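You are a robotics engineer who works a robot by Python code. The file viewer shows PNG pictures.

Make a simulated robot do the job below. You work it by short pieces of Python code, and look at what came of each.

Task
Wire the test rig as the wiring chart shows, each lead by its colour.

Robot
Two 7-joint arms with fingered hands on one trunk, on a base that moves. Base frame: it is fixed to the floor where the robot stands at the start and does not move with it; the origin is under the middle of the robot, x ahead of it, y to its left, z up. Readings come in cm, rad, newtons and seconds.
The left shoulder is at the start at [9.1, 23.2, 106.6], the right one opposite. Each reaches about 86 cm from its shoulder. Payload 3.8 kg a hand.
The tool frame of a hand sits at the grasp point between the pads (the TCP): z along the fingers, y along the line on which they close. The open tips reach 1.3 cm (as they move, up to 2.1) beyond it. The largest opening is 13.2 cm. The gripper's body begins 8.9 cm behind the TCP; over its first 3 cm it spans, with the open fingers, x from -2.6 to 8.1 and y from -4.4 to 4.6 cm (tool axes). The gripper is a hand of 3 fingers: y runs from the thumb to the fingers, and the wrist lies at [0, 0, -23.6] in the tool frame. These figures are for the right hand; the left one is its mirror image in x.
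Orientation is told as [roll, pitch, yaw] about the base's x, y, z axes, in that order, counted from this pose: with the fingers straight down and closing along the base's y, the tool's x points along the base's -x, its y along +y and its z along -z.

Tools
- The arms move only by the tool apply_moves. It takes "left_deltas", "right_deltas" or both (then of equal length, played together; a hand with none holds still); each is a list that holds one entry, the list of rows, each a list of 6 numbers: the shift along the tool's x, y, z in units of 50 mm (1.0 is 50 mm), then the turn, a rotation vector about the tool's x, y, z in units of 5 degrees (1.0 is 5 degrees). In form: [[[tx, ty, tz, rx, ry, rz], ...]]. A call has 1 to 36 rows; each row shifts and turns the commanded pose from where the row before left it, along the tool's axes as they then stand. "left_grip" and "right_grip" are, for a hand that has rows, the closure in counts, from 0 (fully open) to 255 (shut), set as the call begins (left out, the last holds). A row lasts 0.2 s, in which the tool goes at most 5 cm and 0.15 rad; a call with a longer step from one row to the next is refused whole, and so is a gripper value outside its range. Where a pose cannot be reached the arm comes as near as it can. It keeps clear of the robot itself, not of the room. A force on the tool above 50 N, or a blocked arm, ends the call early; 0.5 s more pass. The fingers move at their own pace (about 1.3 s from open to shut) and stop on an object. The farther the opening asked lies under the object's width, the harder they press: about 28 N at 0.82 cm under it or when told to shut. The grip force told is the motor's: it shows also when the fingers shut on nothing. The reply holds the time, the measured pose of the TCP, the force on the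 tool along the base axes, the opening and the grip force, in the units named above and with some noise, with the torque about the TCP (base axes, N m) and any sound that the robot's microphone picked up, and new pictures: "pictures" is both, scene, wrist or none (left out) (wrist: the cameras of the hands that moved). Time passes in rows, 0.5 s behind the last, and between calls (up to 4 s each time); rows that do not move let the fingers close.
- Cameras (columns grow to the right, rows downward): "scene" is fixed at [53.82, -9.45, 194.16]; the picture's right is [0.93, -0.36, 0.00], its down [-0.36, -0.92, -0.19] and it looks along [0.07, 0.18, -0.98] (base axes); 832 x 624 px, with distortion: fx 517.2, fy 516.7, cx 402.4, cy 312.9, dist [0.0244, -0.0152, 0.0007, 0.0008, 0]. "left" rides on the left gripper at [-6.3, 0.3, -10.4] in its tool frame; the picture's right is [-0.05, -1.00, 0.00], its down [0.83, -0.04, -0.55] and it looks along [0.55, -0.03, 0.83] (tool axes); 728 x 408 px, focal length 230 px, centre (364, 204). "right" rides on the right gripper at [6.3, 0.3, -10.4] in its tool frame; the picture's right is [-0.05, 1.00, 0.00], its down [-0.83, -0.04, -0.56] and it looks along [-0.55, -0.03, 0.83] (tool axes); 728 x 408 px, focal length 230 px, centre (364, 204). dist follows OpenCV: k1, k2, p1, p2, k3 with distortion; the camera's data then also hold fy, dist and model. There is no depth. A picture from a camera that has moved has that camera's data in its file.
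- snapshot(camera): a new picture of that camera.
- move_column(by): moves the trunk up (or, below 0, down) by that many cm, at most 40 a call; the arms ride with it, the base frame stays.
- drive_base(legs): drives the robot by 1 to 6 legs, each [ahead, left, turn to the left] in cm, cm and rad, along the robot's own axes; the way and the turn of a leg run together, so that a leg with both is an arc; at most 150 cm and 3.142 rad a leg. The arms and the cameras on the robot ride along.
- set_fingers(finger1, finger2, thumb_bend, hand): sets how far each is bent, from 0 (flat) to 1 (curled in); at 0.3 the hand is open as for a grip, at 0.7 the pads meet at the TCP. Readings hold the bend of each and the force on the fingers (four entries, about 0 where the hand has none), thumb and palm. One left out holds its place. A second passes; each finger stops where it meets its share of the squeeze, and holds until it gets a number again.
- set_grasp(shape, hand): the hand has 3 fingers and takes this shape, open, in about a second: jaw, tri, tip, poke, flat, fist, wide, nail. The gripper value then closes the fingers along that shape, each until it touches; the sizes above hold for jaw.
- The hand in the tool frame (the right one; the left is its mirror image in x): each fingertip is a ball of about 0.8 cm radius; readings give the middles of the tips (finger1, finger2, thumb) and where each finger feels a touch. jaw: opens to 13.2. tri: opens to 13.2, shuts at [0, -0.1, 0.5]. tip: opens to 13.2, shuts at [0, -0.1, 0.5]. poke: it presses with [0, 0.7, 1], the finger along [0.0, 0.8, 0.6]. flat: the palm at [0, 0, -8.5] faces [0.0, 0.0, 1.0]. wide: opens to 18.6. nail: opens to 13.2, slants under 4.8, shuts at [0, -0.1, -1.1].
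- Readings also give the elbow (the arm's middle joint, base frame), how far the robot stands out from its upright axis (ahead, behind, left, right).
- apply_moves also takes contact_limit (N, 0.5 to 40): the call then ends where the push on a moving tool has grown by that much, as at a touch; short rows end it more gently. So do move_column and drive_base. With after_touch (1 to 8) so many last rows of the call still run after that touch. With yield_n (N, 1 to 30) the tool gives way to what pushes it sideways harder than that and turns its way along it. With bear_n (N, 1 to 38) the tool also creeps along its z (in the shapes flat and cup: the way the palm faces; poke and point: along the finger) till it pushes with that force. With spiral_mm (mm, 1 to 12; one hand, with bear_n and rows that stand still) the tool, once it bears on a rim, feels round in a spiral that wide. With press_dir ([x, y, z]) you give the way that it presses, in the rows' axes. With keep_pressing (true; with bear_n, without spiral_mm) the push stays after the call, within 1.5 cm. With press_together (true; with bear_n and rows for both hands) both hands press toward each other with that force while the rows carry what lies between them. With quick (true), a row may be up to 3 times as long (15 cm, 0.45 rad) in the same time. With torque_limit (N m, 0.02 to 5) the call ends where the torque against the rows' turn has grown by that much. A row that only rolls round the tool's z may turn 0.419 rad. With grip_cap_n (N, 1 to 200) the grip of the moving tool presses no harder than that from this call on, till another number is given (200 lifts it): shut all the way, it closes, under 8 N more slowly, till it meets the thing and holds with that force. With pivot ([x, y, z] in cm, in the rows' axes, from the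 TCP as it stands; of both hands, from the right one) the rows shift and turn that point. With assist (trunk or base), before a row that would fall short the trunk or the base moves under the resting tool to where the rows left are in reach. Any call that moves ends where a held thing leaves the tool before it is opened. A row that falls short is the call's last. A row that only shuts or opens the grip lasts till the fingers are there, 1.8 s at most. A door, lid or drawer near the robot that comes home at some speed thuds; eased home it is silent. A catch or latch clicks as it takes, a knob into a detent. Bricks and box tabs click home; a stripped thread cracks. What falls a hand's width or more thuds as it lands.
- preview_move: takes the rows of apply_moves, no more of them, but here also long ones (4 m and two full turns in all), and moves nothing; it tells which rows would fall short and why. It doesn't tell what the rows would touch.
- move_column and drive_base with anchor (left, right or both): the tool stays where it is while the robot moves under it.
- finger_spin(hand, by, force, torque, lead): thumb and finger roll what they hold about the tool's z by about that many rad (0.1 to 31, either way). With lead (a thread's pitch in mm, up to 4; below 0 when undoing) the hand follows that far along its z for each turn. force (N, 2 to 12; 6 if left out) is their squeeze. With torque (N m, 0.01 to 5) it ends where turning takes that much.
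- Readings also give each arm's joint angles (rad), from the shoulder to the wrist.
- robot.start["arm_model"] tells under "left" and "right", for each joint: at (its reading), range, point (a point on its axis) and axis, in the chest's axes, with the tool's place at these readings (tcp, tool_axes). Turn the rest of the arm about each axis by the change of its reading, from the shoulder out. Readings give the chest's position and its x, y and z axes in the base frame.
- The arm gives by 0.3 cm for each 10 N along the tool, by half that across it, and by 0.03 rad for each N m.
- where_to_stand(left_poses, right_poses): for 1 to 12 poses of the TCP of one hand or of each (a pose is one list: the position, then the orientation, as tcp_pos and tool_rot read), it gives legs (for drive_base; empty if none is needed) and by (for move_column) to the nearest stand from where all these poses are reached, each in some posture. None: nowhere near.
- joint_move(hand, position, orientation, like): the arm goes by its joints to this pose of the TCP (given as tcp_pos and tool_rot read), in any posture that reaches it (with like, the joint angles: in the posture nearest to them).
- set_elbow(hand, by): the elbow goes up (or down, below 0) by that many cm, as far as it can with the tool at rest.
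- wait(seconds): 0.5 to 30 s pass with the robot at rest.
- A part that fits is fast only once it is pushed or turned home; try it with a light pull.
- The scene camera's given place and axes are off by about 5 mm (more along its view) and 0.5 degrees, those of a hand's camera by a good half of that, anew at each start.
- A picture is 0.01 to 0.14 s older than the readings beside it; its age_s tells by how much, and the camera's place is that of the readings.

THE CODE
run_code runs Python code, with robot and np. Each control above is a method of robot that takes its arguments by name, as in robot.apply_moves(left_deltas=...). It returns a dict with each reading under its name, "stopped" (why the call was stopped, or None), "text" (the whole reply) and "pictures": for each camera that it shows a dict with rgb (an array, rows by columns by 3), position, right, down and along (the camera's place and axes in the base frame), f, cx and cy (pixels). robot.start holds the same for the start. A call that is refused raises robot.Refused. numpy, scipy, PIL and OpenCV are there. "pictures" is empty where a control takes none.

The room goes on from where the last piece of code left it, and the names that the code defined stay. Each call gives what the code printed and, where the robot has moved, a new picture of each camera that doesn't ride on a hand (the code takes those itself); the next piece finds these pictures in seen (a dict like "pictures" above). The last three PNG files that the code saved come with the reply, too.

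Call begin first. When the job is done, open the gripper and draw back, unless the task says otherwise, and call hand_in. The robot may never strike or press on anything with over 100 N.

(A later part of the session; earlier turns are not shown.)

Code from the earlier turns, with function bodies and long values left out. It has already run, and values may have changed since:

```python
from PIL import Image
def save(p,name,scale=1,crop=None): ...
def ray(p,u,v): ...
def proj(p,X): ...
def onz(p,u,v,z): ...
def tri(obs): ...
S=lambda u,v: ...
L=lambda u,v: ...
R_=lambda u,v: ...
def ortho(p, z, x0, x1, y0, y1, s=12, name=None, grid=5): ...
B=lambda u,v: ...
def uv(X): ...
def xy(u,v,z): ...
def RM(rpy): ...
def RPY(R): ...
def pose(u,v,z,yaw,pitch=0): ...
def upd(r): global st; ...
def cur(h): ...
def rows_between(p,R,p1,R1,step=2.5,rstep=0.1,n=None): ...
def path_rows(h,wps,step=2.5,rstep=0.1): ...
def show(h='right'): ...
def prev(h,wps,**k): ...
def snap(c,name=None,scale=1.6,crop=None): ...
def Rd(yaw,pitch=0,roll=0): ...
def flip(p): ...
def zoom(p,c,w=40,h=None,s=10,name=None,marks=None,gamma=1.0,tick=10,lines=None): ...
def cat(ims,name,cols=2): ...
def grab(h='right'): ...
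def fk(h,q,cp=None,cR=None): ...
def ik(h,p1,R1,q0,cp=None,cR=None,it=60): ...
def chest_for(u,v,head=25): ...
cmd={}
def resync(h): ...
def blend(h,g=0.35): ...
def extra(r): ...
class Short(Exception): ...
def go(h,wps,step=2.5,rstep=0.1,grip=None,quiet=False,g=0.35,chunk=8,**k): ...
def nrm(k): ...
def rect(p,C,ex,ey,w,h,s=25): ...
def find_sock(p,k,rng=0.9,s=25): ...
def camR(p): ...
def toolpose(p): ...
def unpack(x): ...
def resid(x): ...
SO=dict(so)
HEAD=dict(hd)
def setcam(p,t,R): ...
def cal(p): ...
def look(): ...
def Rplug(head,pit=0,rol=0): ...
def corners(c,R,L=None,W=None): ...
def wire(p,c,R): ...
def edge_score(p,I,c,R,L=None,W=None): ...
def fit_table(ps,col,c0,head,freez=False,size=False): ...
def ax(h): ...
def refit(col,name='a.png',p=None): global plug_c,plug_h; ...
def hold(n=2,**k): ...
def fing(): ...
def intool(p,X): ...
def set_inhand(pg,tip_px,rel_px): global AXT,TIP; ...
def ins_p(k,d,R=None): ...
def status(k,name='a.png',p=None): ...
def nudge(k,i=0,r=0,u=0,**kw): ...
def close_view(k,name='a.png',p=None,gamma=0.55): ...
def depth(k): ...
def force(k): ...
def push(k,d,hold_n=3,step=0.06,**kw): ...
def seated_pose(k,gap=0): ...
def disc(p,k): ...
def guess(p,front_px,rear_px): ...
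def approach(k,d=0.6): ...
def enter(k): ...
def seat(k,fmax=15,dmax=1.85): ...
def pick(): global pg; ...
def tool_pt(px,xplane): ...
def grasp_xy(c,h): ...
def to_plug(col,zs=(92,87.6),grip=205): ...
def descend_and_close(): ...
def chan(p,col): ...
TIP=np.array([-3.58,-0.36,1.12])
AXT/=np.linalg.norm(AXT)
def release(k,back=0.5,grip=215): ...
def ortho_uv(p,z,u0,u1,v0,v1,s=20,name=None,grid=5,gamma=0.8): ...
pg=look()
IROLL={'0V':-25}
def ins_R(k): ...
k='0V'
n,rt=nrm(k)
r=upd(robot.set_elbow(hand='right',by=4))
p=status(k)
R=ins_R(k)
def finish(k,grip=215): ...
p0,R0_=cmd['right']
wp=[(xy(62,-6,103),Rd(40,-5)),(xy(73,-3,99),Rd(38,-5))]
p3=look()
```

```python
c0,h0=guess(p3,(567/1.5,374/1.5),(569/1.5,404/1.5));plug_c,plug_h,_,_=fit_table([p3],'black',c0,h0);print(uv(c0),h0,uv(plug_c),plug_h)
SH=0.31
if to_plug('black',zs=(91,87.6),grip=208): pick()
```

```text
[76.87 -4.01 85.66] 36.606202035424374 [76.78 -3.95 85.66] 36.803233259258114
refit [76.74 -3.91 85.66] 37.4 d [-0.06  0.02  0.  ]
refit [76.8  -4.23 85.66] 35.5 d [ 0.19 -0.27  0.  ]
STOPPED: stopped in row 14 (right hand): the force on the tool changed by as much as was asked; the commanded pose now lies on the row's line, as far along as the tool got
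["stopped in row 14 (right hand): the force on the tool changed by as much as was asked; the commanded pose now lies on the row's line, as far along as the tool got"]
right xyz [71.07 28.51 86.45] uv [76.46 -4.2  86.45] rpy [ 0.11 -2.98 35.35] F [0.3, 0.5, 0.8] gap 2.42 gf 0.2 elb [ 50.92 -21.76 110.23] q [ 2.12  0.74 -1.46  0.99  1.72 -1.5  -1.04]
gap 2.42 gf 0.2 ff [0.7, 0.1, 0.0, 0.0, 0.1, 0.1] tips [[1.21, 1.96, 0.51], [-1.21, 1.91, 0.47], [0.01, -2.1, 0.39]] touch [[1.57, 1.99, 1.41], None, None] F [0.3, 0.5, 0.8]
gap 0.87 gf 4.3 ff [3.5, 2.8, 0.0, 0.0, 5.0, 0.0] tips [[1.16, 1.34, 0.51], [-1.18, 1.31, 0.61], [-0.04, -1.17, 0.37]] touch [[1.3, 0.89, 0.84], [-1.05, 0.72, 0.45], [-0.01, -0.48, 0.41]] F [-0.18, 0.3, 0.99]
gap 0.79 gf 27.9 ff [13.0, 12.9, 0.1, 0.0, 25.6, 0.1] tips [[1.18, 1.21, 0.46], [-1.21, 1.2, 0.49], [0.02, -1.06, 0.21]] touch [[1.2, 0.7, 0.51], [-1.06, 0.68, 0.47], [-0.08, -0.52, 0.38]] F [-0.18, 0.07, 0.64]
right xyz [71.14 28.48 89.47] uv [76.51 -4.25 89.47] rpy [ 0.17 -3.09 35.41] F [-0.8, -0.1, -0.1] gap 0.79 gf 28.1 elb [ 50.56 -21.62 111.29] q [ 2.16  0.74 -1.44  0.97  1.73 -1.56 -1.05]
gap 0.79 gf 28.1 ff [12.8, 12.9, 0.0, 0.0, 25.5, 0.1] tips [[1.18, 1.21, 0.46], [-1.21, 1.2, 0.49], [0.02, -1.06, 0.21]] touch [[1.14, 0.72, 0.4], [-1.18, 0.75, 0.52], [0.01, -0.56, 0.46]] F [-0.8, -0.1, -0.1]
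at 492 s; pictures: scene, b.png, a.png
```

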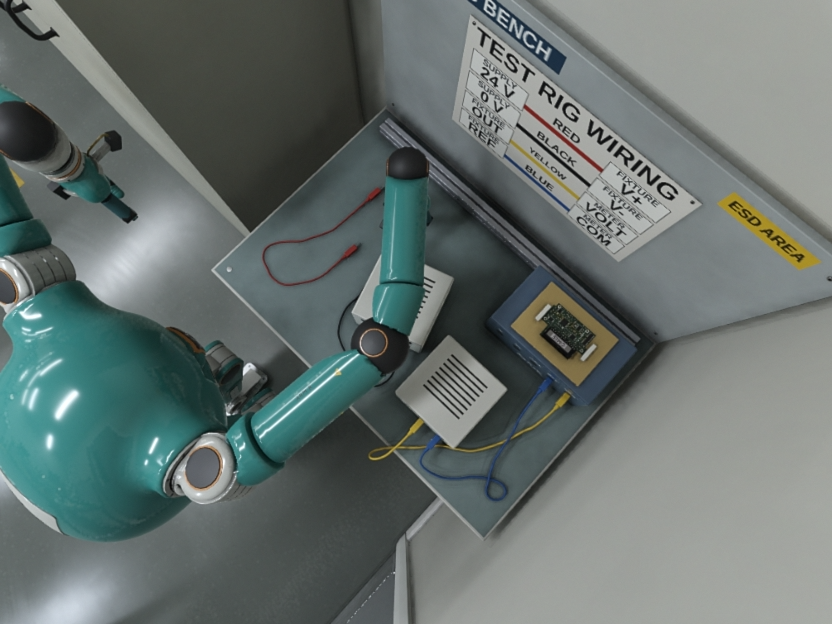

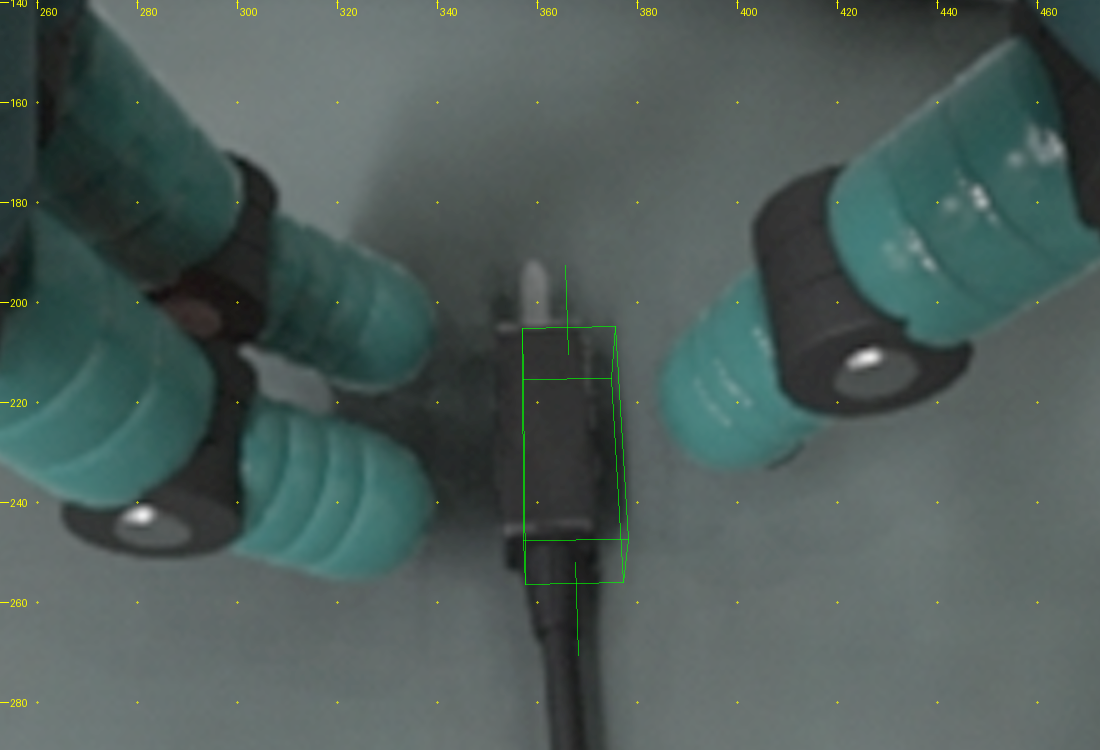

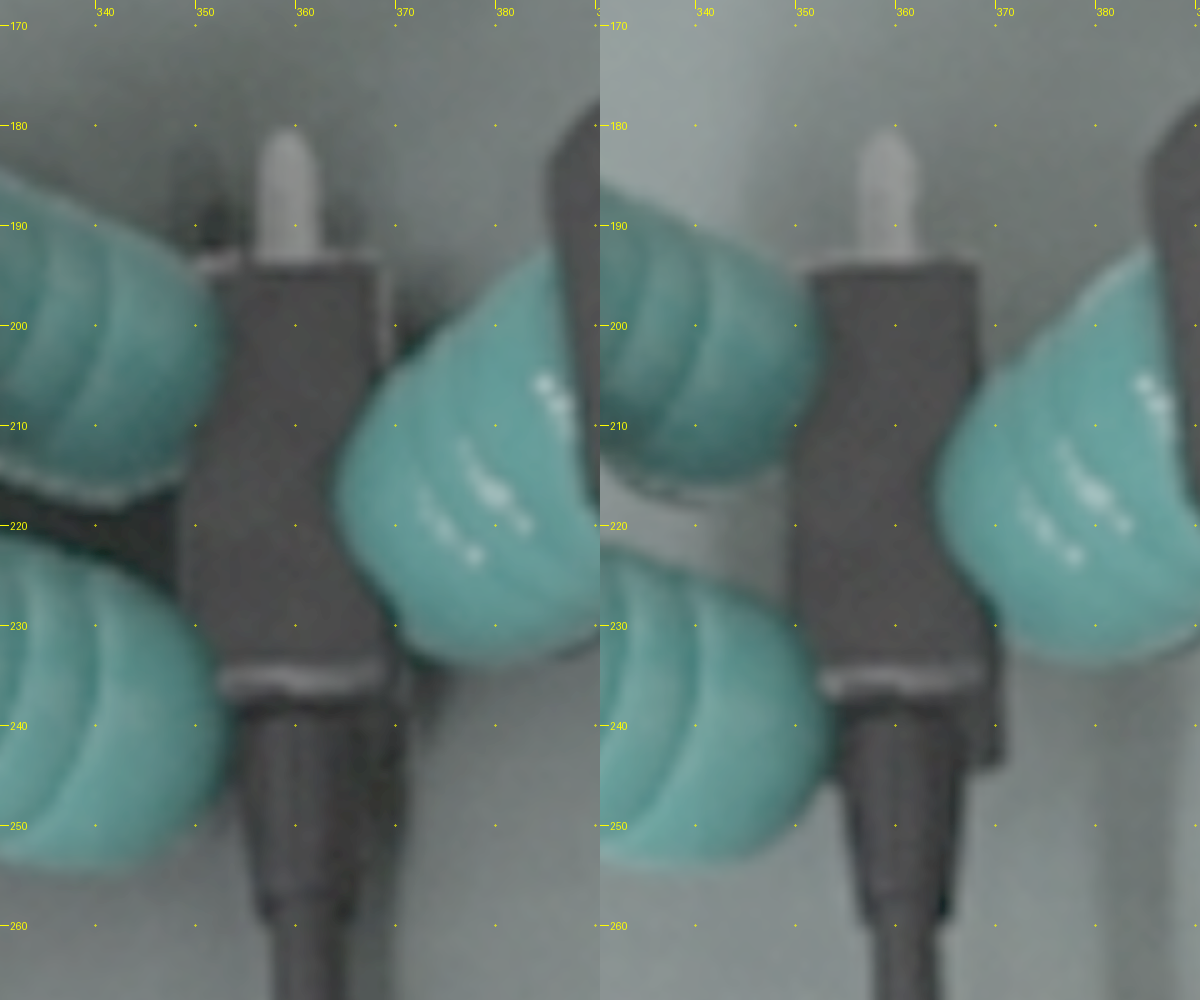

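```python
set_inhand(pg,(359.2,180.6),(361.1,259))
k='V-';R=ins_R(k);n,rt=nrm(k);print(np.degrees(RPY(R)),uv(ins_p(k,2)))
wp=[(xy(75,-3.5,100),Rd(35,-6)),(xy(62,-7,109),Rd(30,-12)),(xy(50,-18,112),Rd(35,-14))]
wp2=[(xy(47,-34,110),Rd(42,-14)),(xy(56,-36,106),Rd(30,-10))]
prev('right',wp+wp2+[(ins_p(k,2)+[0,0,10],R),(ins_p(k,2),R)])
go('right',wp,step=1.3,rstep=0.08);fing();s1=snap('scene');w1=look()
go('right',wp2[:1],step=1.3,rstep=0.08);fing();w2=look()
save(s1,'b.png',2.5,(230,200,560,520));cat([Image.fromarray(q['rgb']) for q in (w1,w2)],'a.png',1)
```

```text
TIP [-3.3  -0.03  0.98] AXT [-99.84  -2.16   5.23]
[-0.   -3.   25.83] [ 65.51 -34.91  89.97]
every row is in reach
right fingertips at the last pose, as now bent (base frame): [[72.6, -3.3, 89.5], [74.8, -2.3, 89.6], [74.7, -4.9, 89.8]]
right xyz [ 53.02   4.81 112.21] uv [ 50.09 -18.05 112.21] rpy [  0.   -13.46  35.18] F [-0.3, -1.3, -0.5] gap 0.84 gf 28.2 elb [ 32.04 -41.86 120.84] q [ 2.54  1.61 -1.18  2.02  2.1  -1.87 -0.66]
gap 0.84 gf 28.2 ff [13.2, 14.3, 0.0, 0.0, 27.5, 0.1] tips [[1.18, 1.21, 0.46], [-1.17, 1.06, 0.55], [0.02, -1.06, 0.21]] touch [[1.06, 0.69, 0.39], [-1.13, 0.59, 0.52], [0.04, -0.47, 0.41]] F [-0.3, -1.3, -0.5]
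right xyz [ 56.96 -11.03 110.01] uv [ 46.96 -34.07 110.01] rpy [ -0.34 -13.98  41.94] F [1.1, 0.1, 0.2] gap 0.85 gf 28.0 elb [ 20.46 -47.08 115.21] q [ 2.39  2.05 -1.15  1.95  2.04 -1.92 -1.3 ]
gap 0.85 gf 28.0 ff [13.3, 14.3, 0.1, 0.0, 27.6, 0.1] tips [[1.18, 1.21, 0.46], [-1.17, 1.06, 0.55], [0.02, -1.06, 0.21]] touch [[1.18, 0.67, 0.34], [-1.1, 0.64, 0.44], [0.06, -0.53, 0.35]] F [1.1, 0.1, 0.2]
at 503 s; pictures: scene, b.png, a.png
```

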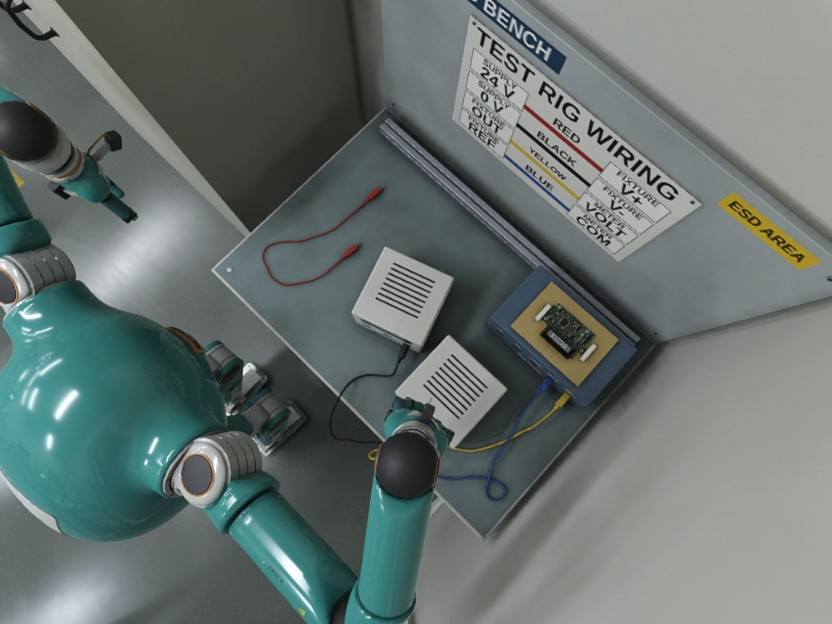

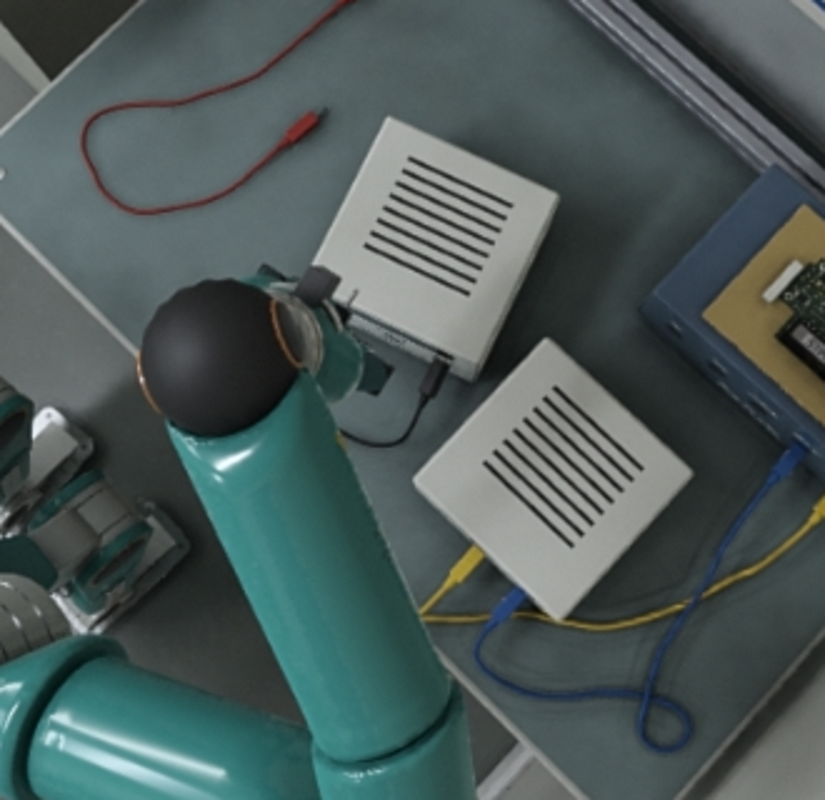

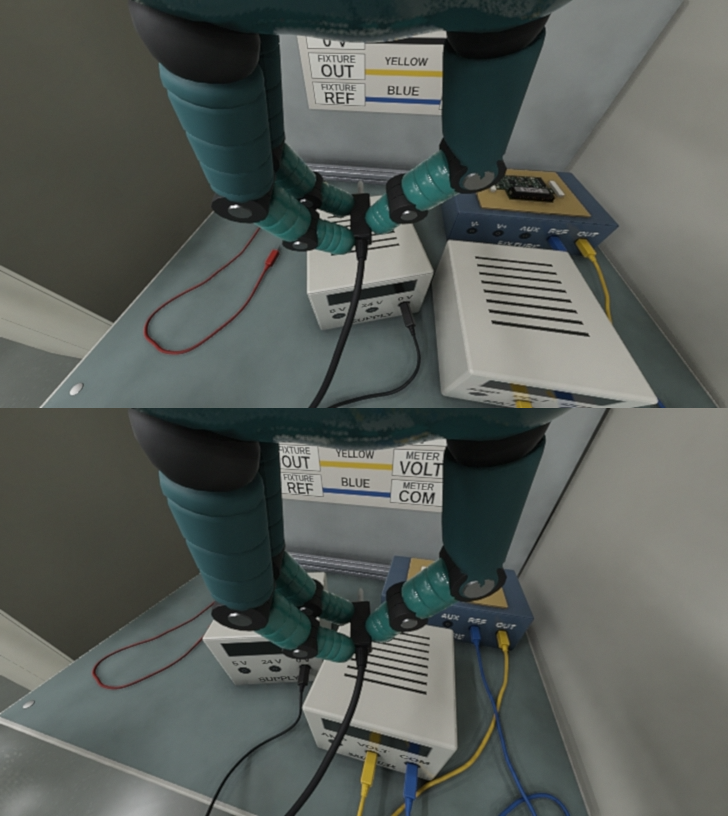

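```python
go('right',[(xy(56,-36,106),Rd(30,-10)),(ins_p(k,1.3)+[0,0,11],R)],step=1.2,contact_limit=5);fing();w1=look()
go('right',[(ins_p(k,1.3),R)],step=0.5,contact_limit=3)
fing();p=status(k);cat([Image.fromarray(w1['rgb']),zoom(p,(361,218),30,50,8,gamma=0.5)],'b.png')
```

```text
right xyz [ 74.85  -3.64 100.94] uv [ 66.3  -34.93 100.94] rpy [ 0.   -3.21 25.95] F [-0.1, -0.1, 0.0] gap 0.84 gf 28.0 elb [ 36.92 -41.31 116.43] q [ 2.24  1.51 -1.43  1.31  1.8  -1.77 -1.27]
gap 0.84 gf 28.0 ff [13.0, 13.9, 0.0, 0.1, 26.6, 0.0] tips [[1.18, 1.21, 0.46], [-1.17, 1.06, 0.55], [0.02, -1.06, 0.21]] touch [[1.09, 0.72, 0.45], [-1.09, 0.62, 0.42], [0.03, -0.52, 0.42]] F [-0.1, -0.1, 0.0]
right xyz [74.84 -3.49 89.89] uv [ 66.35 -34.79  89.89] rpy [ 0.   -3.21 25.95] F [0.0, -0.2, -0.1] gap 0.84 gf 28.0 elb [ 36.38 -42.69 113.74] q [ 2.03  1.55 -1.47  1.47  1.78 -1.5  -1.22]
gap 0.84 gf 28.0 ff [13.2, 13.7, 0.0, 0.1, 26.8, 0.1] tips [[1.19, 1.19, 0.4], [-1.17, 1.06, 0.55], [0.02, -1.06, 0.21]] touch [[1.09, 0.75, 0.34], [-1.16, 0.59, 0.43], [-0.03, -0.55, 0.44]] F [0.0, -0.2, -0.1]
tip rel socket (in,right,up) [-1.2  -0.07 -0.04]
   V- 0.89 seen offset right,up [ 0.03 -0.06]
at 517 s; pictures: scene, a.png, b.png
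```

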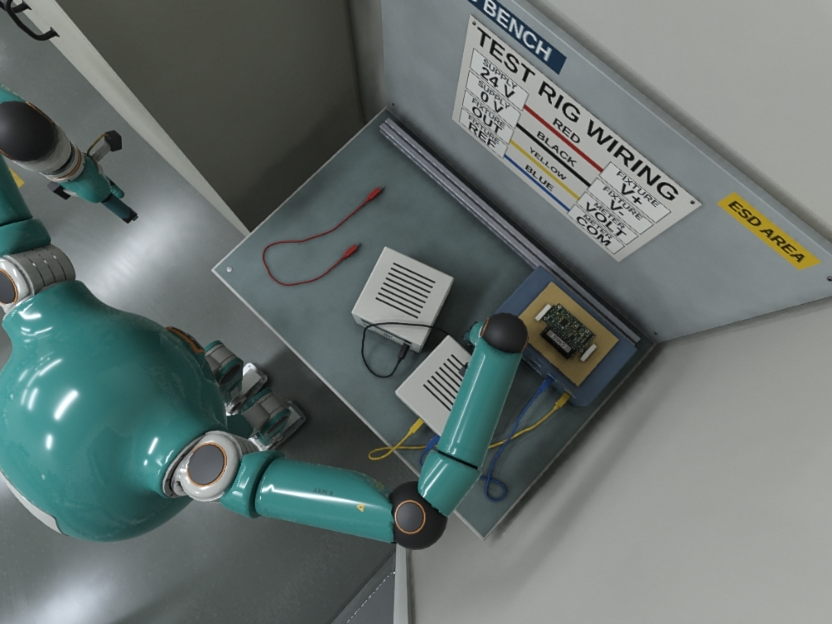

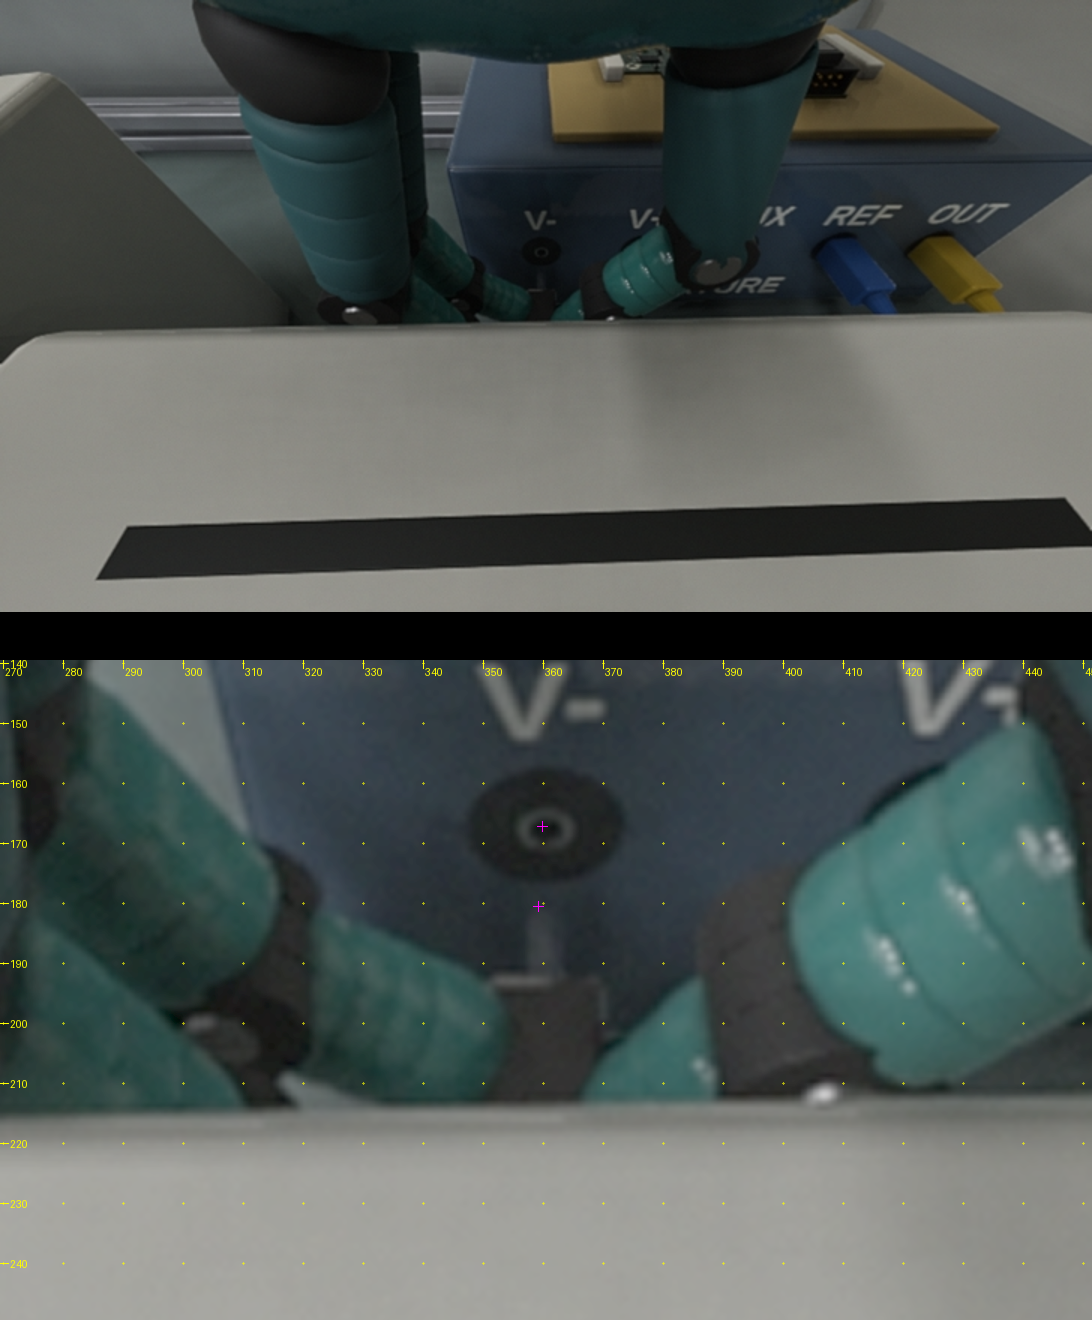

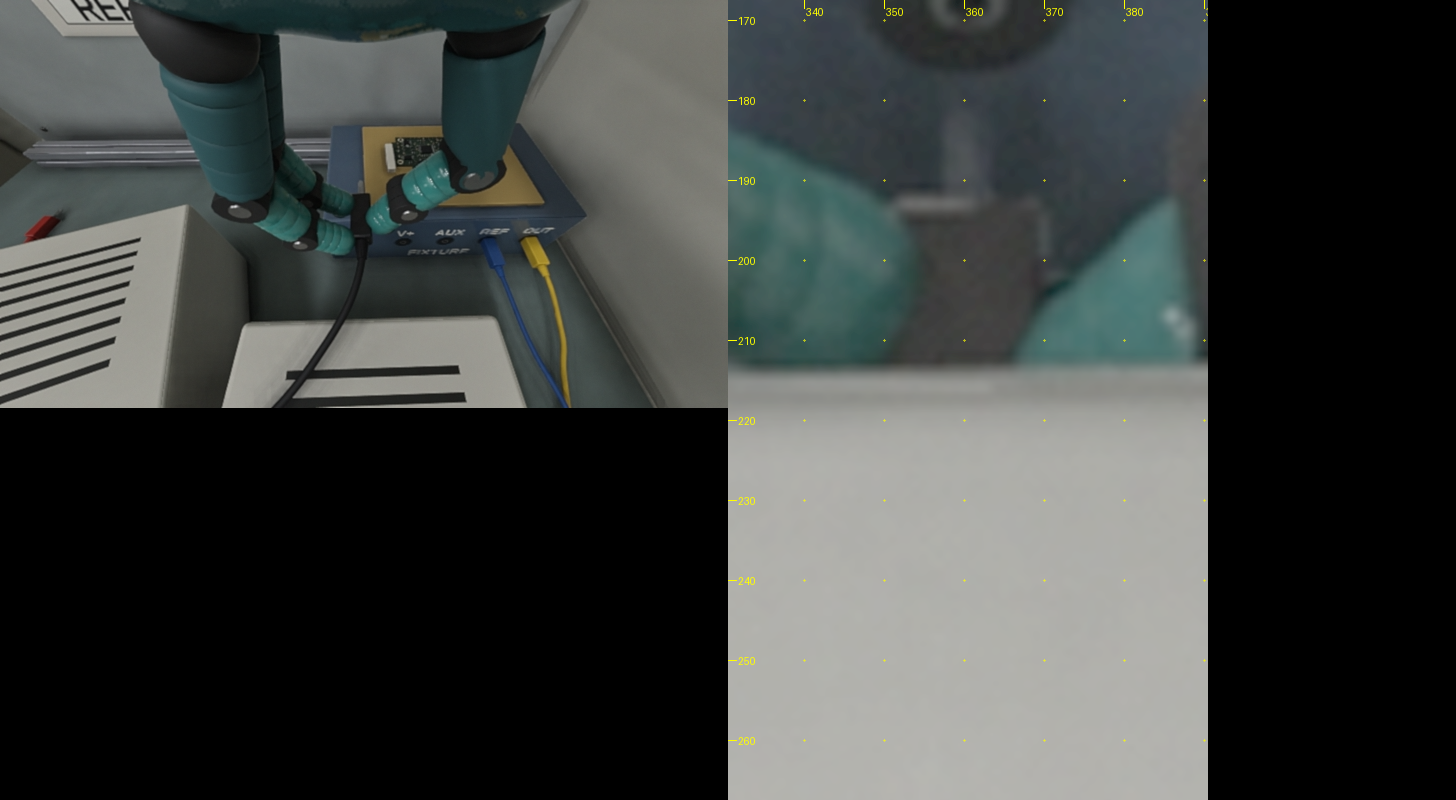

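```python
set_inhand(pg,(360.2,180.3),(360.8,259))
R=ins_R(k);go('right',[(ins_p(k,1.0),R)],quiet=True,step=0.4)
ok=False
if enter(k) and depth(k)[0]>0.25:
    ok=seat(k);print(ok)
    close_view(k,'b.png')
fing()
```

```text
TIP [-3.32 -0.1   0.98] AXT [-99.8   -3.65   5.23]
approach 0.78 need right,up [ 0.06 -0.04] in -0.59
STOPPED: stopped in row 15 (right hand): the force on the tool changed by as much as was asked; the commanded pose now lies on the row's line, as far along as the tool got
["stopped in row 15 (right hand): the force on the tool changed by as much as was asked; the commanded pose now lies on the row's line, as far along as the tool got"]
depth [ 0.46 -0.02  0.01] [0.09 1.25 0.7 ]
depth [ 0.5  -0.   -0.03] cmd 0.66 F [-4.08  0.46  1.62] T [0.01, 0.02, -0.05] ff [13.8, 13.3, 0.0, 0.0, 27.7, 0.0] [[1.03, 0.66, 0.4], [-1.17, 0.6, 0.45], [0.05, -0.57, 0.4]]
depth [ 0.82 -0.15  0.13] cmd 0.86 F [-2.79  0.52  0.51] T [-0.01, 0.04, 0.01] ff [13.6, 13.4, 0.1, 0.0, 27.4, 0.0] [[1.07, 0.71, 0.4], [-1.09, 0.68, 0.54], [0.05, -0.53, 0.42]]
depth [ 0.72 -0.14  0.06] cmd 1.06 F [-5.1   0.79  0.54] T [-0.01, -0.02, -0.01] ff [13.7, 13.3, 0.0, 0.0, 27.8, 0.0] [[1.08, 0.69, 0.41], [-1.13, 0.58, 0.54], [0.0, -0.57, 0.39]]
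depth [ 0.9  -0.11  0.17] cmd 1.26 F [-7.04 -0.23  1.33] T [0.0, 0.04, 0.03] ff [13.6, 13.7, 0.0, 0.0, 27.2, 0.0] [[1.25, 0.75, 0.4], [-1.09, 0.61, 0.59], [-0.07, -0.59, 0.39]]
depth [ 1.03 -0.07  0.16] cmd 1.46 F [-9.76 -0.13  1.62] T [-0.04, 0.01, 0.0] ff [13.8, 13.3, 0.0, 0.0, 27.5, 0.1] [[1.21, 0.8, 0.44], [-1.04, 0.61, 0.46], [0.0, -0.64, 0.41]]
depth [ 1.14 -0.08  0.11] cmd 1.66 F [-8.71  0.    0.87] T [-0.02, 0.02, -0.01] ff [13.6, 14.3, 0.1, 0.0, 28.2, 0.0] [[1.2, 0.69, 0.39], [-1.12, 0.62, 0.36], [0.0, -0.57, 0.33]]
['heard: snap']
depth [ 1.36 -0.23  0.1 ] cmd 1.86 F [-8.76  0.81  0.59] T [-0.05, 0.07, -0.03] ff [13.6, 14.0, 0.0, 0.0, 28.3, 0.0] [[1.17, 0.75, 0.36], [-1.13, 0.62, 0.32], [0.06, -0.59, 0.39]]
True
tip rel socket (in,right,up) [ 1.37 -0.19  0.07]
  seen 0.57 [0.03 0.08] px [363.82 196.71]  => move right,up [0.22 0.01]
gap 0.82 gf 28.0 ff [13.6, 14.0, 0.0, 0.0, 28.3, 0.0] tips [[1.21, 1.24, 0.4], [-1.17, 1.06, 0.55], [0.01, -1.19, 0.47]] touch [[1.17, 0.75, 0.36], [-1.13, 0.62, 0.32], [0.06, -0.59, 0.39]] F [-7.63, -4.38, 0.59]
at 532 s; pictures: scene, a.png, b.png
```

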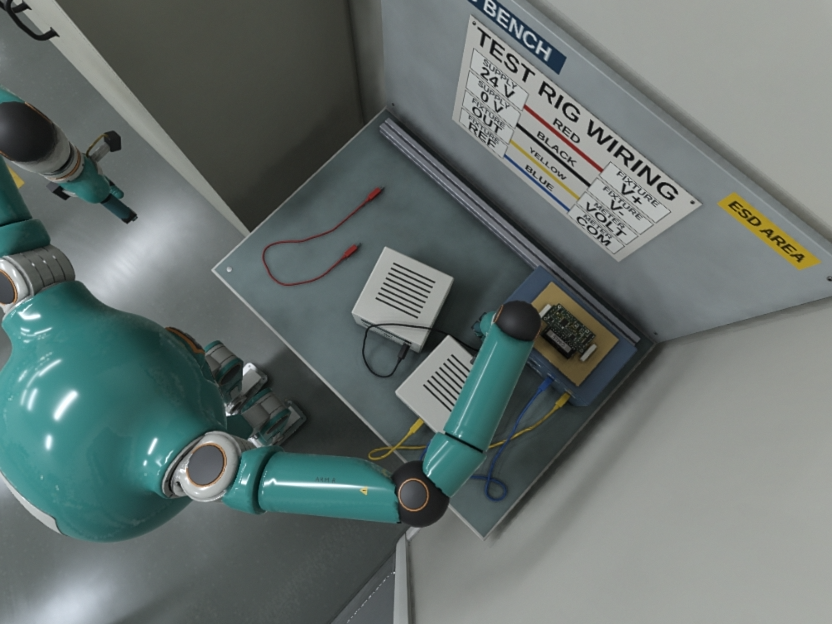

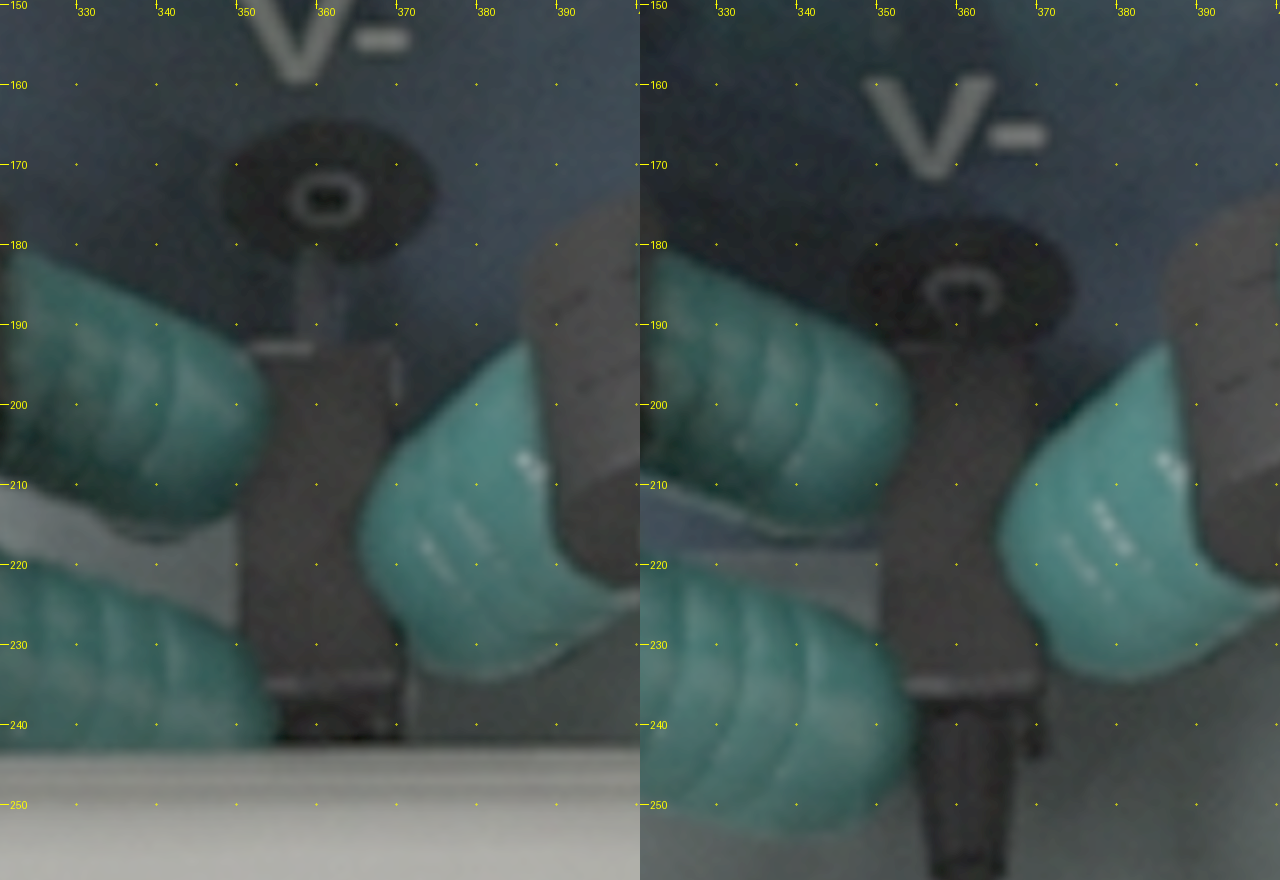

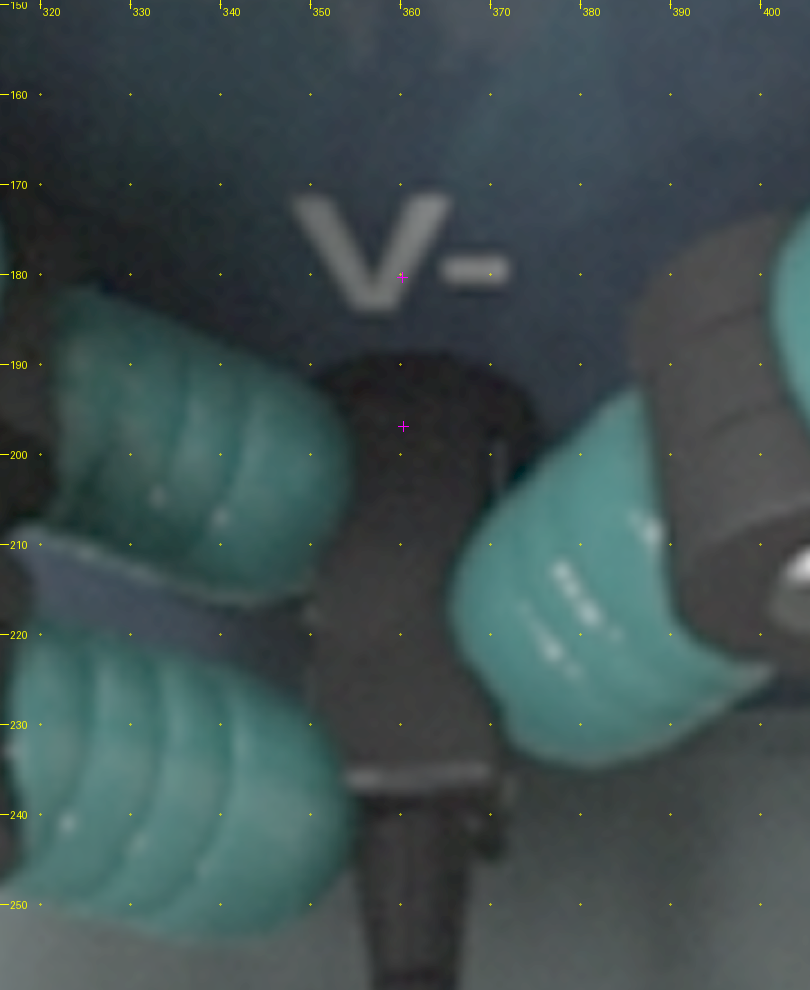

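```python
def reseat(k):
    global TIP,AXT
    push(k,-0.55)
    hold(3,right_grip=215);fing()
    p0,R0_=cmd['right'];tipw=p0+R0_@TIP;n,rt=nrm(k);e=tipw-SO[k]
    TIP=np.array([-3.58,-0.36,TIP[2]+0.02]);AXT=np.array([-0.9936,-0.0996,0.0531]);AXT/=np.linalg.norm(AXT)
    R=ins_R(k);t=ins_p(k,-1.30)+(e@rt)*rt*0.5+[0,0,e[2]*0.5]
    go('right',[(t,R)],step=0.1,rstep=0.03,contact_limit=4);fing()
    hold(1,right_grip=255,grip_cap_n=5);hold(3,right_grip=255,grip_cap_n=200);fing()
    pa=look()
    for i in range(6):
        r=push(k,0.15)
        if force(k)[0]<-11:break
    pb=look()
    cat([zoom(q,(361,215),35,55,8,gamma=0.5) for q in (pa,pb)],'b.png')
def pull_release(k,grip=215):
    push(k,-0.5)
    for i in range(6):
        if force(k)[0]>1.2:break
        push(k,-0.09)
    push(k,0.55);push(k,-0.4)
    pa=look()
    hold(3,right_grip=grip);fing()
    go('right',[(cmd['right'][0]-2.0*cmd['right'][1][:,2]-0.4*nrm(k)[0],None)],step=0.4,quiet=True,contact_limit=4)
    p1=look();c_,R_p=seated_pose(k);R_p=Rplug(HEAD[k],0,IROLL.get(k,0))
    cat([zoom(pa,(361,215),35,55,8,gamma=0.5),zoom(p1,proj(p1,c_)[0],35,55,8,gamma=0.5,lines=wire(p1,c_,R_p)+disc(p1,k))],'a.png')
reseat(k);pull_release(k)
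```

```text
depth [ 1.32 -0.24  0.1 ] cmd 1.31 F [-1.24  0.12 -0.22] T [-0.04, 0.04, -0.05] ff [13.6, 13.8, 0.1, 0.0, 27.6, 0.0] [[1.09, 0.75, 0.37], [-1.06, 0.61, 0.44], [-0.04, -0.54, 0.39]]
gap 2.13 gf 0.1 ff [0.1, 0.0, 0.0, 0.1, 0.0, 0.1] tips [[1.24, 1.79, 0.52], [-1.11, 1.8, 0.45], [0.02, -2.02, 0.42]] touch None F [-0.22, 0.11, 0.09]
right xyz [76.6  -2.53 90.07] uv [ 68.35 -34.67  90.07] rpy [ 0.   -2.98 30.02] F [0.2, -0.1, -0.2] gap 2.13 gf 0.1 elb [ 38.04 -41.16 112.96] q [ 2.02  1.48 -1.45  1.35  1.78 -1.52 -1.34]
gap 2.13 gf 0.1 ff [0.0, 0.0, 0.1, 0.0, 0.0, 0.0] tips [[1.24, 1.79, 0.52], [-1.11, 1.8, 0.45], [0.02, -2.02, 0.42]] touch None F [0.2, -0.1, -0.2]
gap 0.87 gf 28.2 ff [11.9, 12.4, 0.1, 0.0, 24.1, 0.0] tips [[1.2, 0.95, 0.39], [-1.22, 1.1, 0.56], [-0.01, -1.14, 0.3]] touch [[0.97, 0.65, 0.44], [-1.06, 0.67, 0.35], [-0.09, -0.51, 0.32]] F [-0.36, -0.65, 0.03]
depth [ 1.19 -0.08 -0.  ] cmd 1.39 F [-5.73  0.29  0.15] T [-0.07, 0.04, 0.02] ff [13.6, 12.5, 0.0, 0.0, 25.1, 0.0] [[0.91, 0.68, 0.54], [-1.1, 0.56, 0.38], [-0.11, -0.52, 0.28]]
depth [ 1.22 -0.08  0.01] cmd 1.54 F [-8.59  0.32  0.21] T [-0.05, 0.05, 0.02] ff [14.9, 12.6, 0.1, 0.1, 25.2, 0.0] [[0.89, 0.7, 0.5], [-1.12, 0.62, 0.42], [-0.18, -0.48, 0.34]]
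depth [ 1.25 -0.19 -0.01] cmd 1.69 F [-9.84 -0.25  0.32] T [-0.02, 0.05, 0.01] ff [15.6, 12.8, 0.0, 0.1, 24.7, 0.0] [[0.85, 0.71, 0.5], [-1.16, 0.53, 0.34], [-0.05, -0.52, 0.3]]
depth [ 1.26 -0.19 -0.03] cmd 1.84 F [-13.1    0.41  -0.23] T [-0.06, 0.04, 0.05] ff [16.4, 12.7, 0.0, 0.0, 25.1, 0.0] [[0.92, 0.71, 0.52], [-1.05, 0.61, 0.38], [-0.01, -0.53, 0.26]]
depth [ 1.22 -0.22 -0.01] cmd 1.34 F [-2.19  1.24 -0.34] T [-0.03, 0.01, 0.05] ff [13.0, 12.6, 0.1, 0.0, 24.7, 0.0] [[0.94, 0.66, 0.51], [-1.12, 0.69, 0.38], [-0.09, -0.46, 0.3]]
depth [ 1.21 -0.22 -0.03] cmd 1.25 F [-2.34  1.39  0.04] T [-0.03, 0.04, 0.06] ff [13.2, 12.6, 0.1, 0.1, 25.1, 0.0] [[0.91, 0.71, 0.44], [-1.11, 0.62, 0.39], [-0.07, -0.51, 0.28]]
depth [ 1.28 -0.   -0.08] cmd 1.16 F [1.09 2.17 0.29] T [0.0, 0.0, 0.02] ff [12.3, 12.4, 0.0, 0.1, 25.6, 0.0] [[1.07, 0.68, 0.53], [-1.15, 0.52, 0.41], [-0.19, -0.47, 0.3]]
depth [ 1.27  0.01 -0.08] cmd 1.07 F [2.47 2.2  0.27] T [-0.02, 0.0, 0.0] ff [12.1, 12.5, 0.0, 0.0, 25.4, 0.0] [[1.03, 0.63, 0.54], [-1.03, 0.66, 0.39], [0.0, -0.45, 0.32]]
depth [ 1.31  0.01 -0.07] cmd 1.62 F [-7.2   0.48 -0.16] T [-0.02, 0.07, -0.01] ff [15.0, 12.8, 0.1, 0.0, 24.8, 0.1] [[0.94, 0.77, 0.48], [-1.02, 0.58, 0.44], [-0.13, -0.53, 0.27]]
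depth [ 1.26  0.01 -0.08] cmd 1.22 F [ 0.68  1.04 -0.05] T [-0.02, 0.01, 0.03] ff [12.8, 12.6, 0.1, 0.0, 25.3, 0.0] [[0.94, 0.61, 0.5], [-1.06, 0.56, 0.42], [-0.14, -0.53, 0.18]]
gap 2.21 gf 0.1 ff [0.0, 0.1, 0.0, 0.1, 0.1, 0.1] tips [[1.19, 1.93, 0.53], [-1.22, 1.76, 0.52], [0.01, -1.85, 0.44]] touch None F [0.8, -0.29, 0.29]
at 558 s; pictures: scene, b.png, a.png
```

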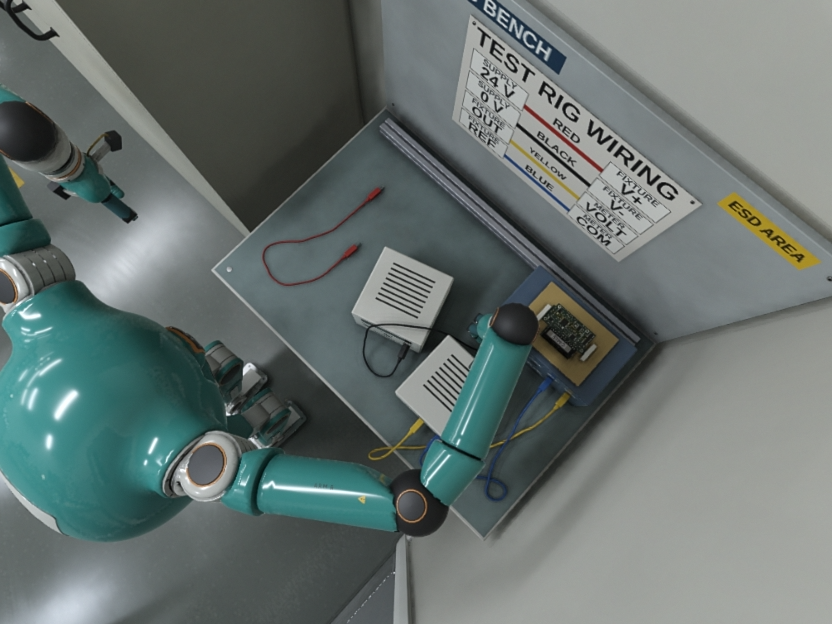

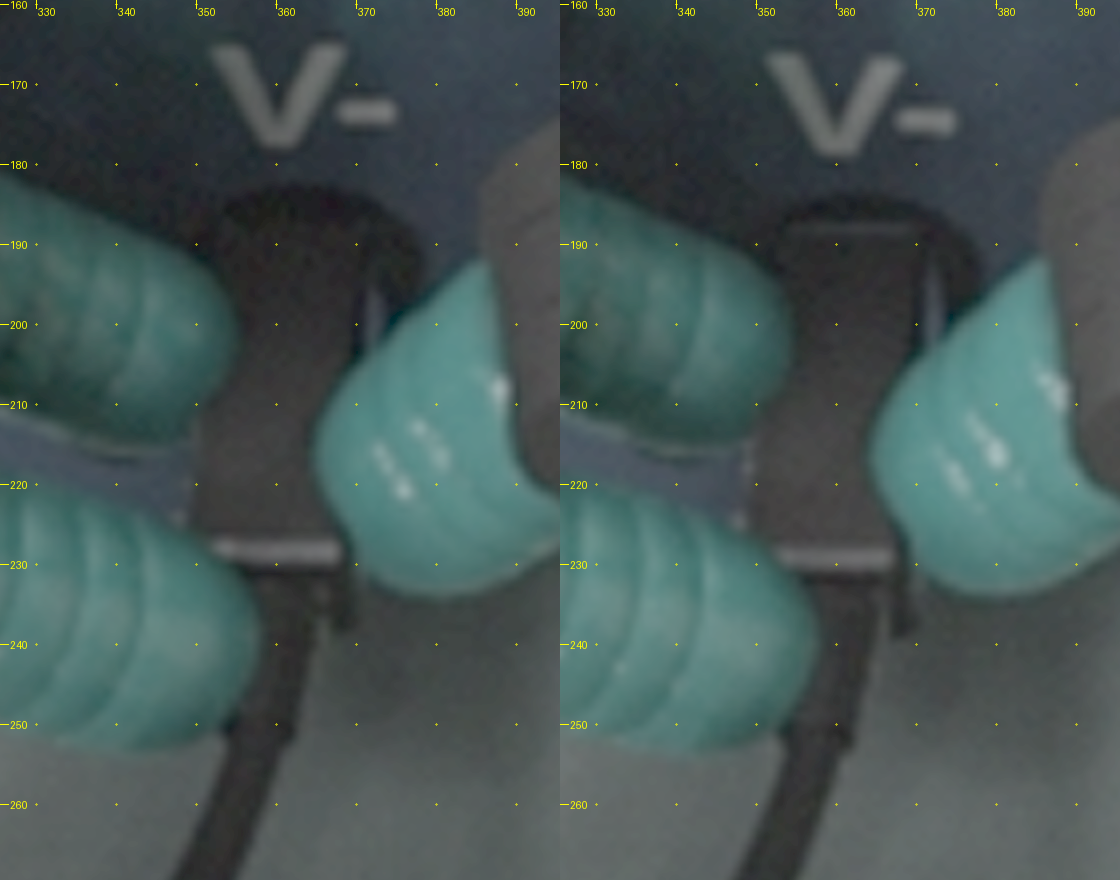

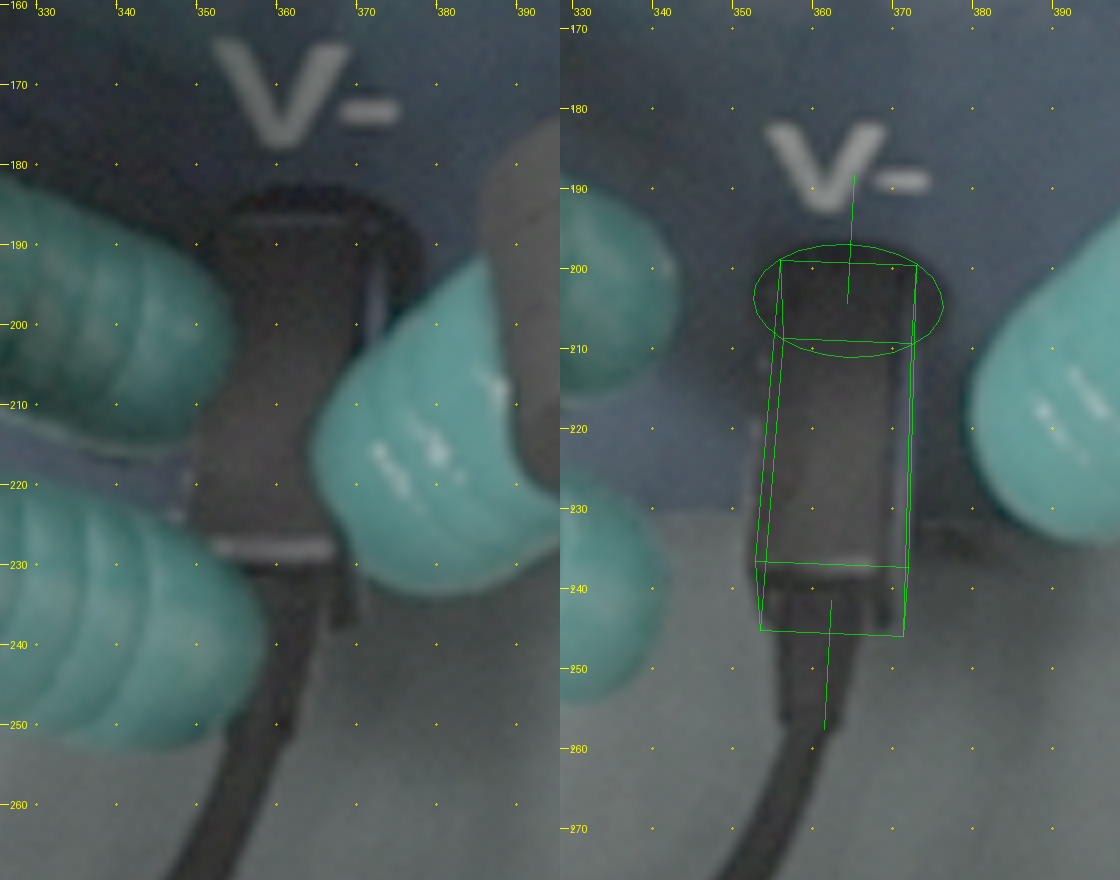

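```python
go('right',[(cmd['right'][0]+[0,0,6]-0.5*n,None),(xy(66,-35,104),Rd(25,-8))],step=1.2,contact_limit=5)
w0=look()
go('right',[(xy(54,-28,106),Rd(60,-8))],grip=60);w1=look()
go('right',[(xy(47,-20,104),Rd(42,-8))]);w2=look()
go('right',[(xy(50,-12,104),Rd(-20,-5))]);w3=look()
cat([Image.fromarray(q['rgb']) for q in (w0,w1,w2,w3)],'a.png',2)
```

```text
right xyz [ 74.65  -3.66 104.01] uv [ 66.11 -34.87 104.01] rpy [-0.34 -7.96 25.15] F [-0.4, 0.7, -0.6] gap 2.21 gf 0.0 elb [ 35.77 -41.77 117.03] q [ 2.26  1.56 -1.35  1.37  1.77 -1.78 -1.23]
right xyz [ 60.67  -2.58 106.05] uv [ 53.9  -27.98 106.05] rpy [-0.23 -8.19 60.1 ] F [-0.3, 0.4, 0.3] gap 10.05 gf 0.1 elb [ 28.71 -45.09 117.15] q [ 2.32  1.79 -1.25  1.87  2.01 -1.81 -1.49]
right xyz [ 50.89   1.84 104.17] uv [ 46.9  -19.84 104.17] rpy [-0.23 -7.79 42.11] F [0.3, -0.1, -0.1] gap 10.05 gf 0.0 elb [ 28.78 -44.73 117.53] q [ 2.36  1.77 -1.18  2.23  2.11 -1.76 -0.79]
right xyz [ 50.44  10.37 103.99] uv [ 50.1  -11.92 103.99] rpy [ -0.34  -5.1  -20.  ] F [-0.1, -0.4, 0.2] gap 10.05 gf 0.0 elb [ 38.32 -37.57 121.21] q [ 2.47  1.39 -1.34  2.09  2.08 -1.77  0.49]
at 569 s; pictures: scene, a.png
```

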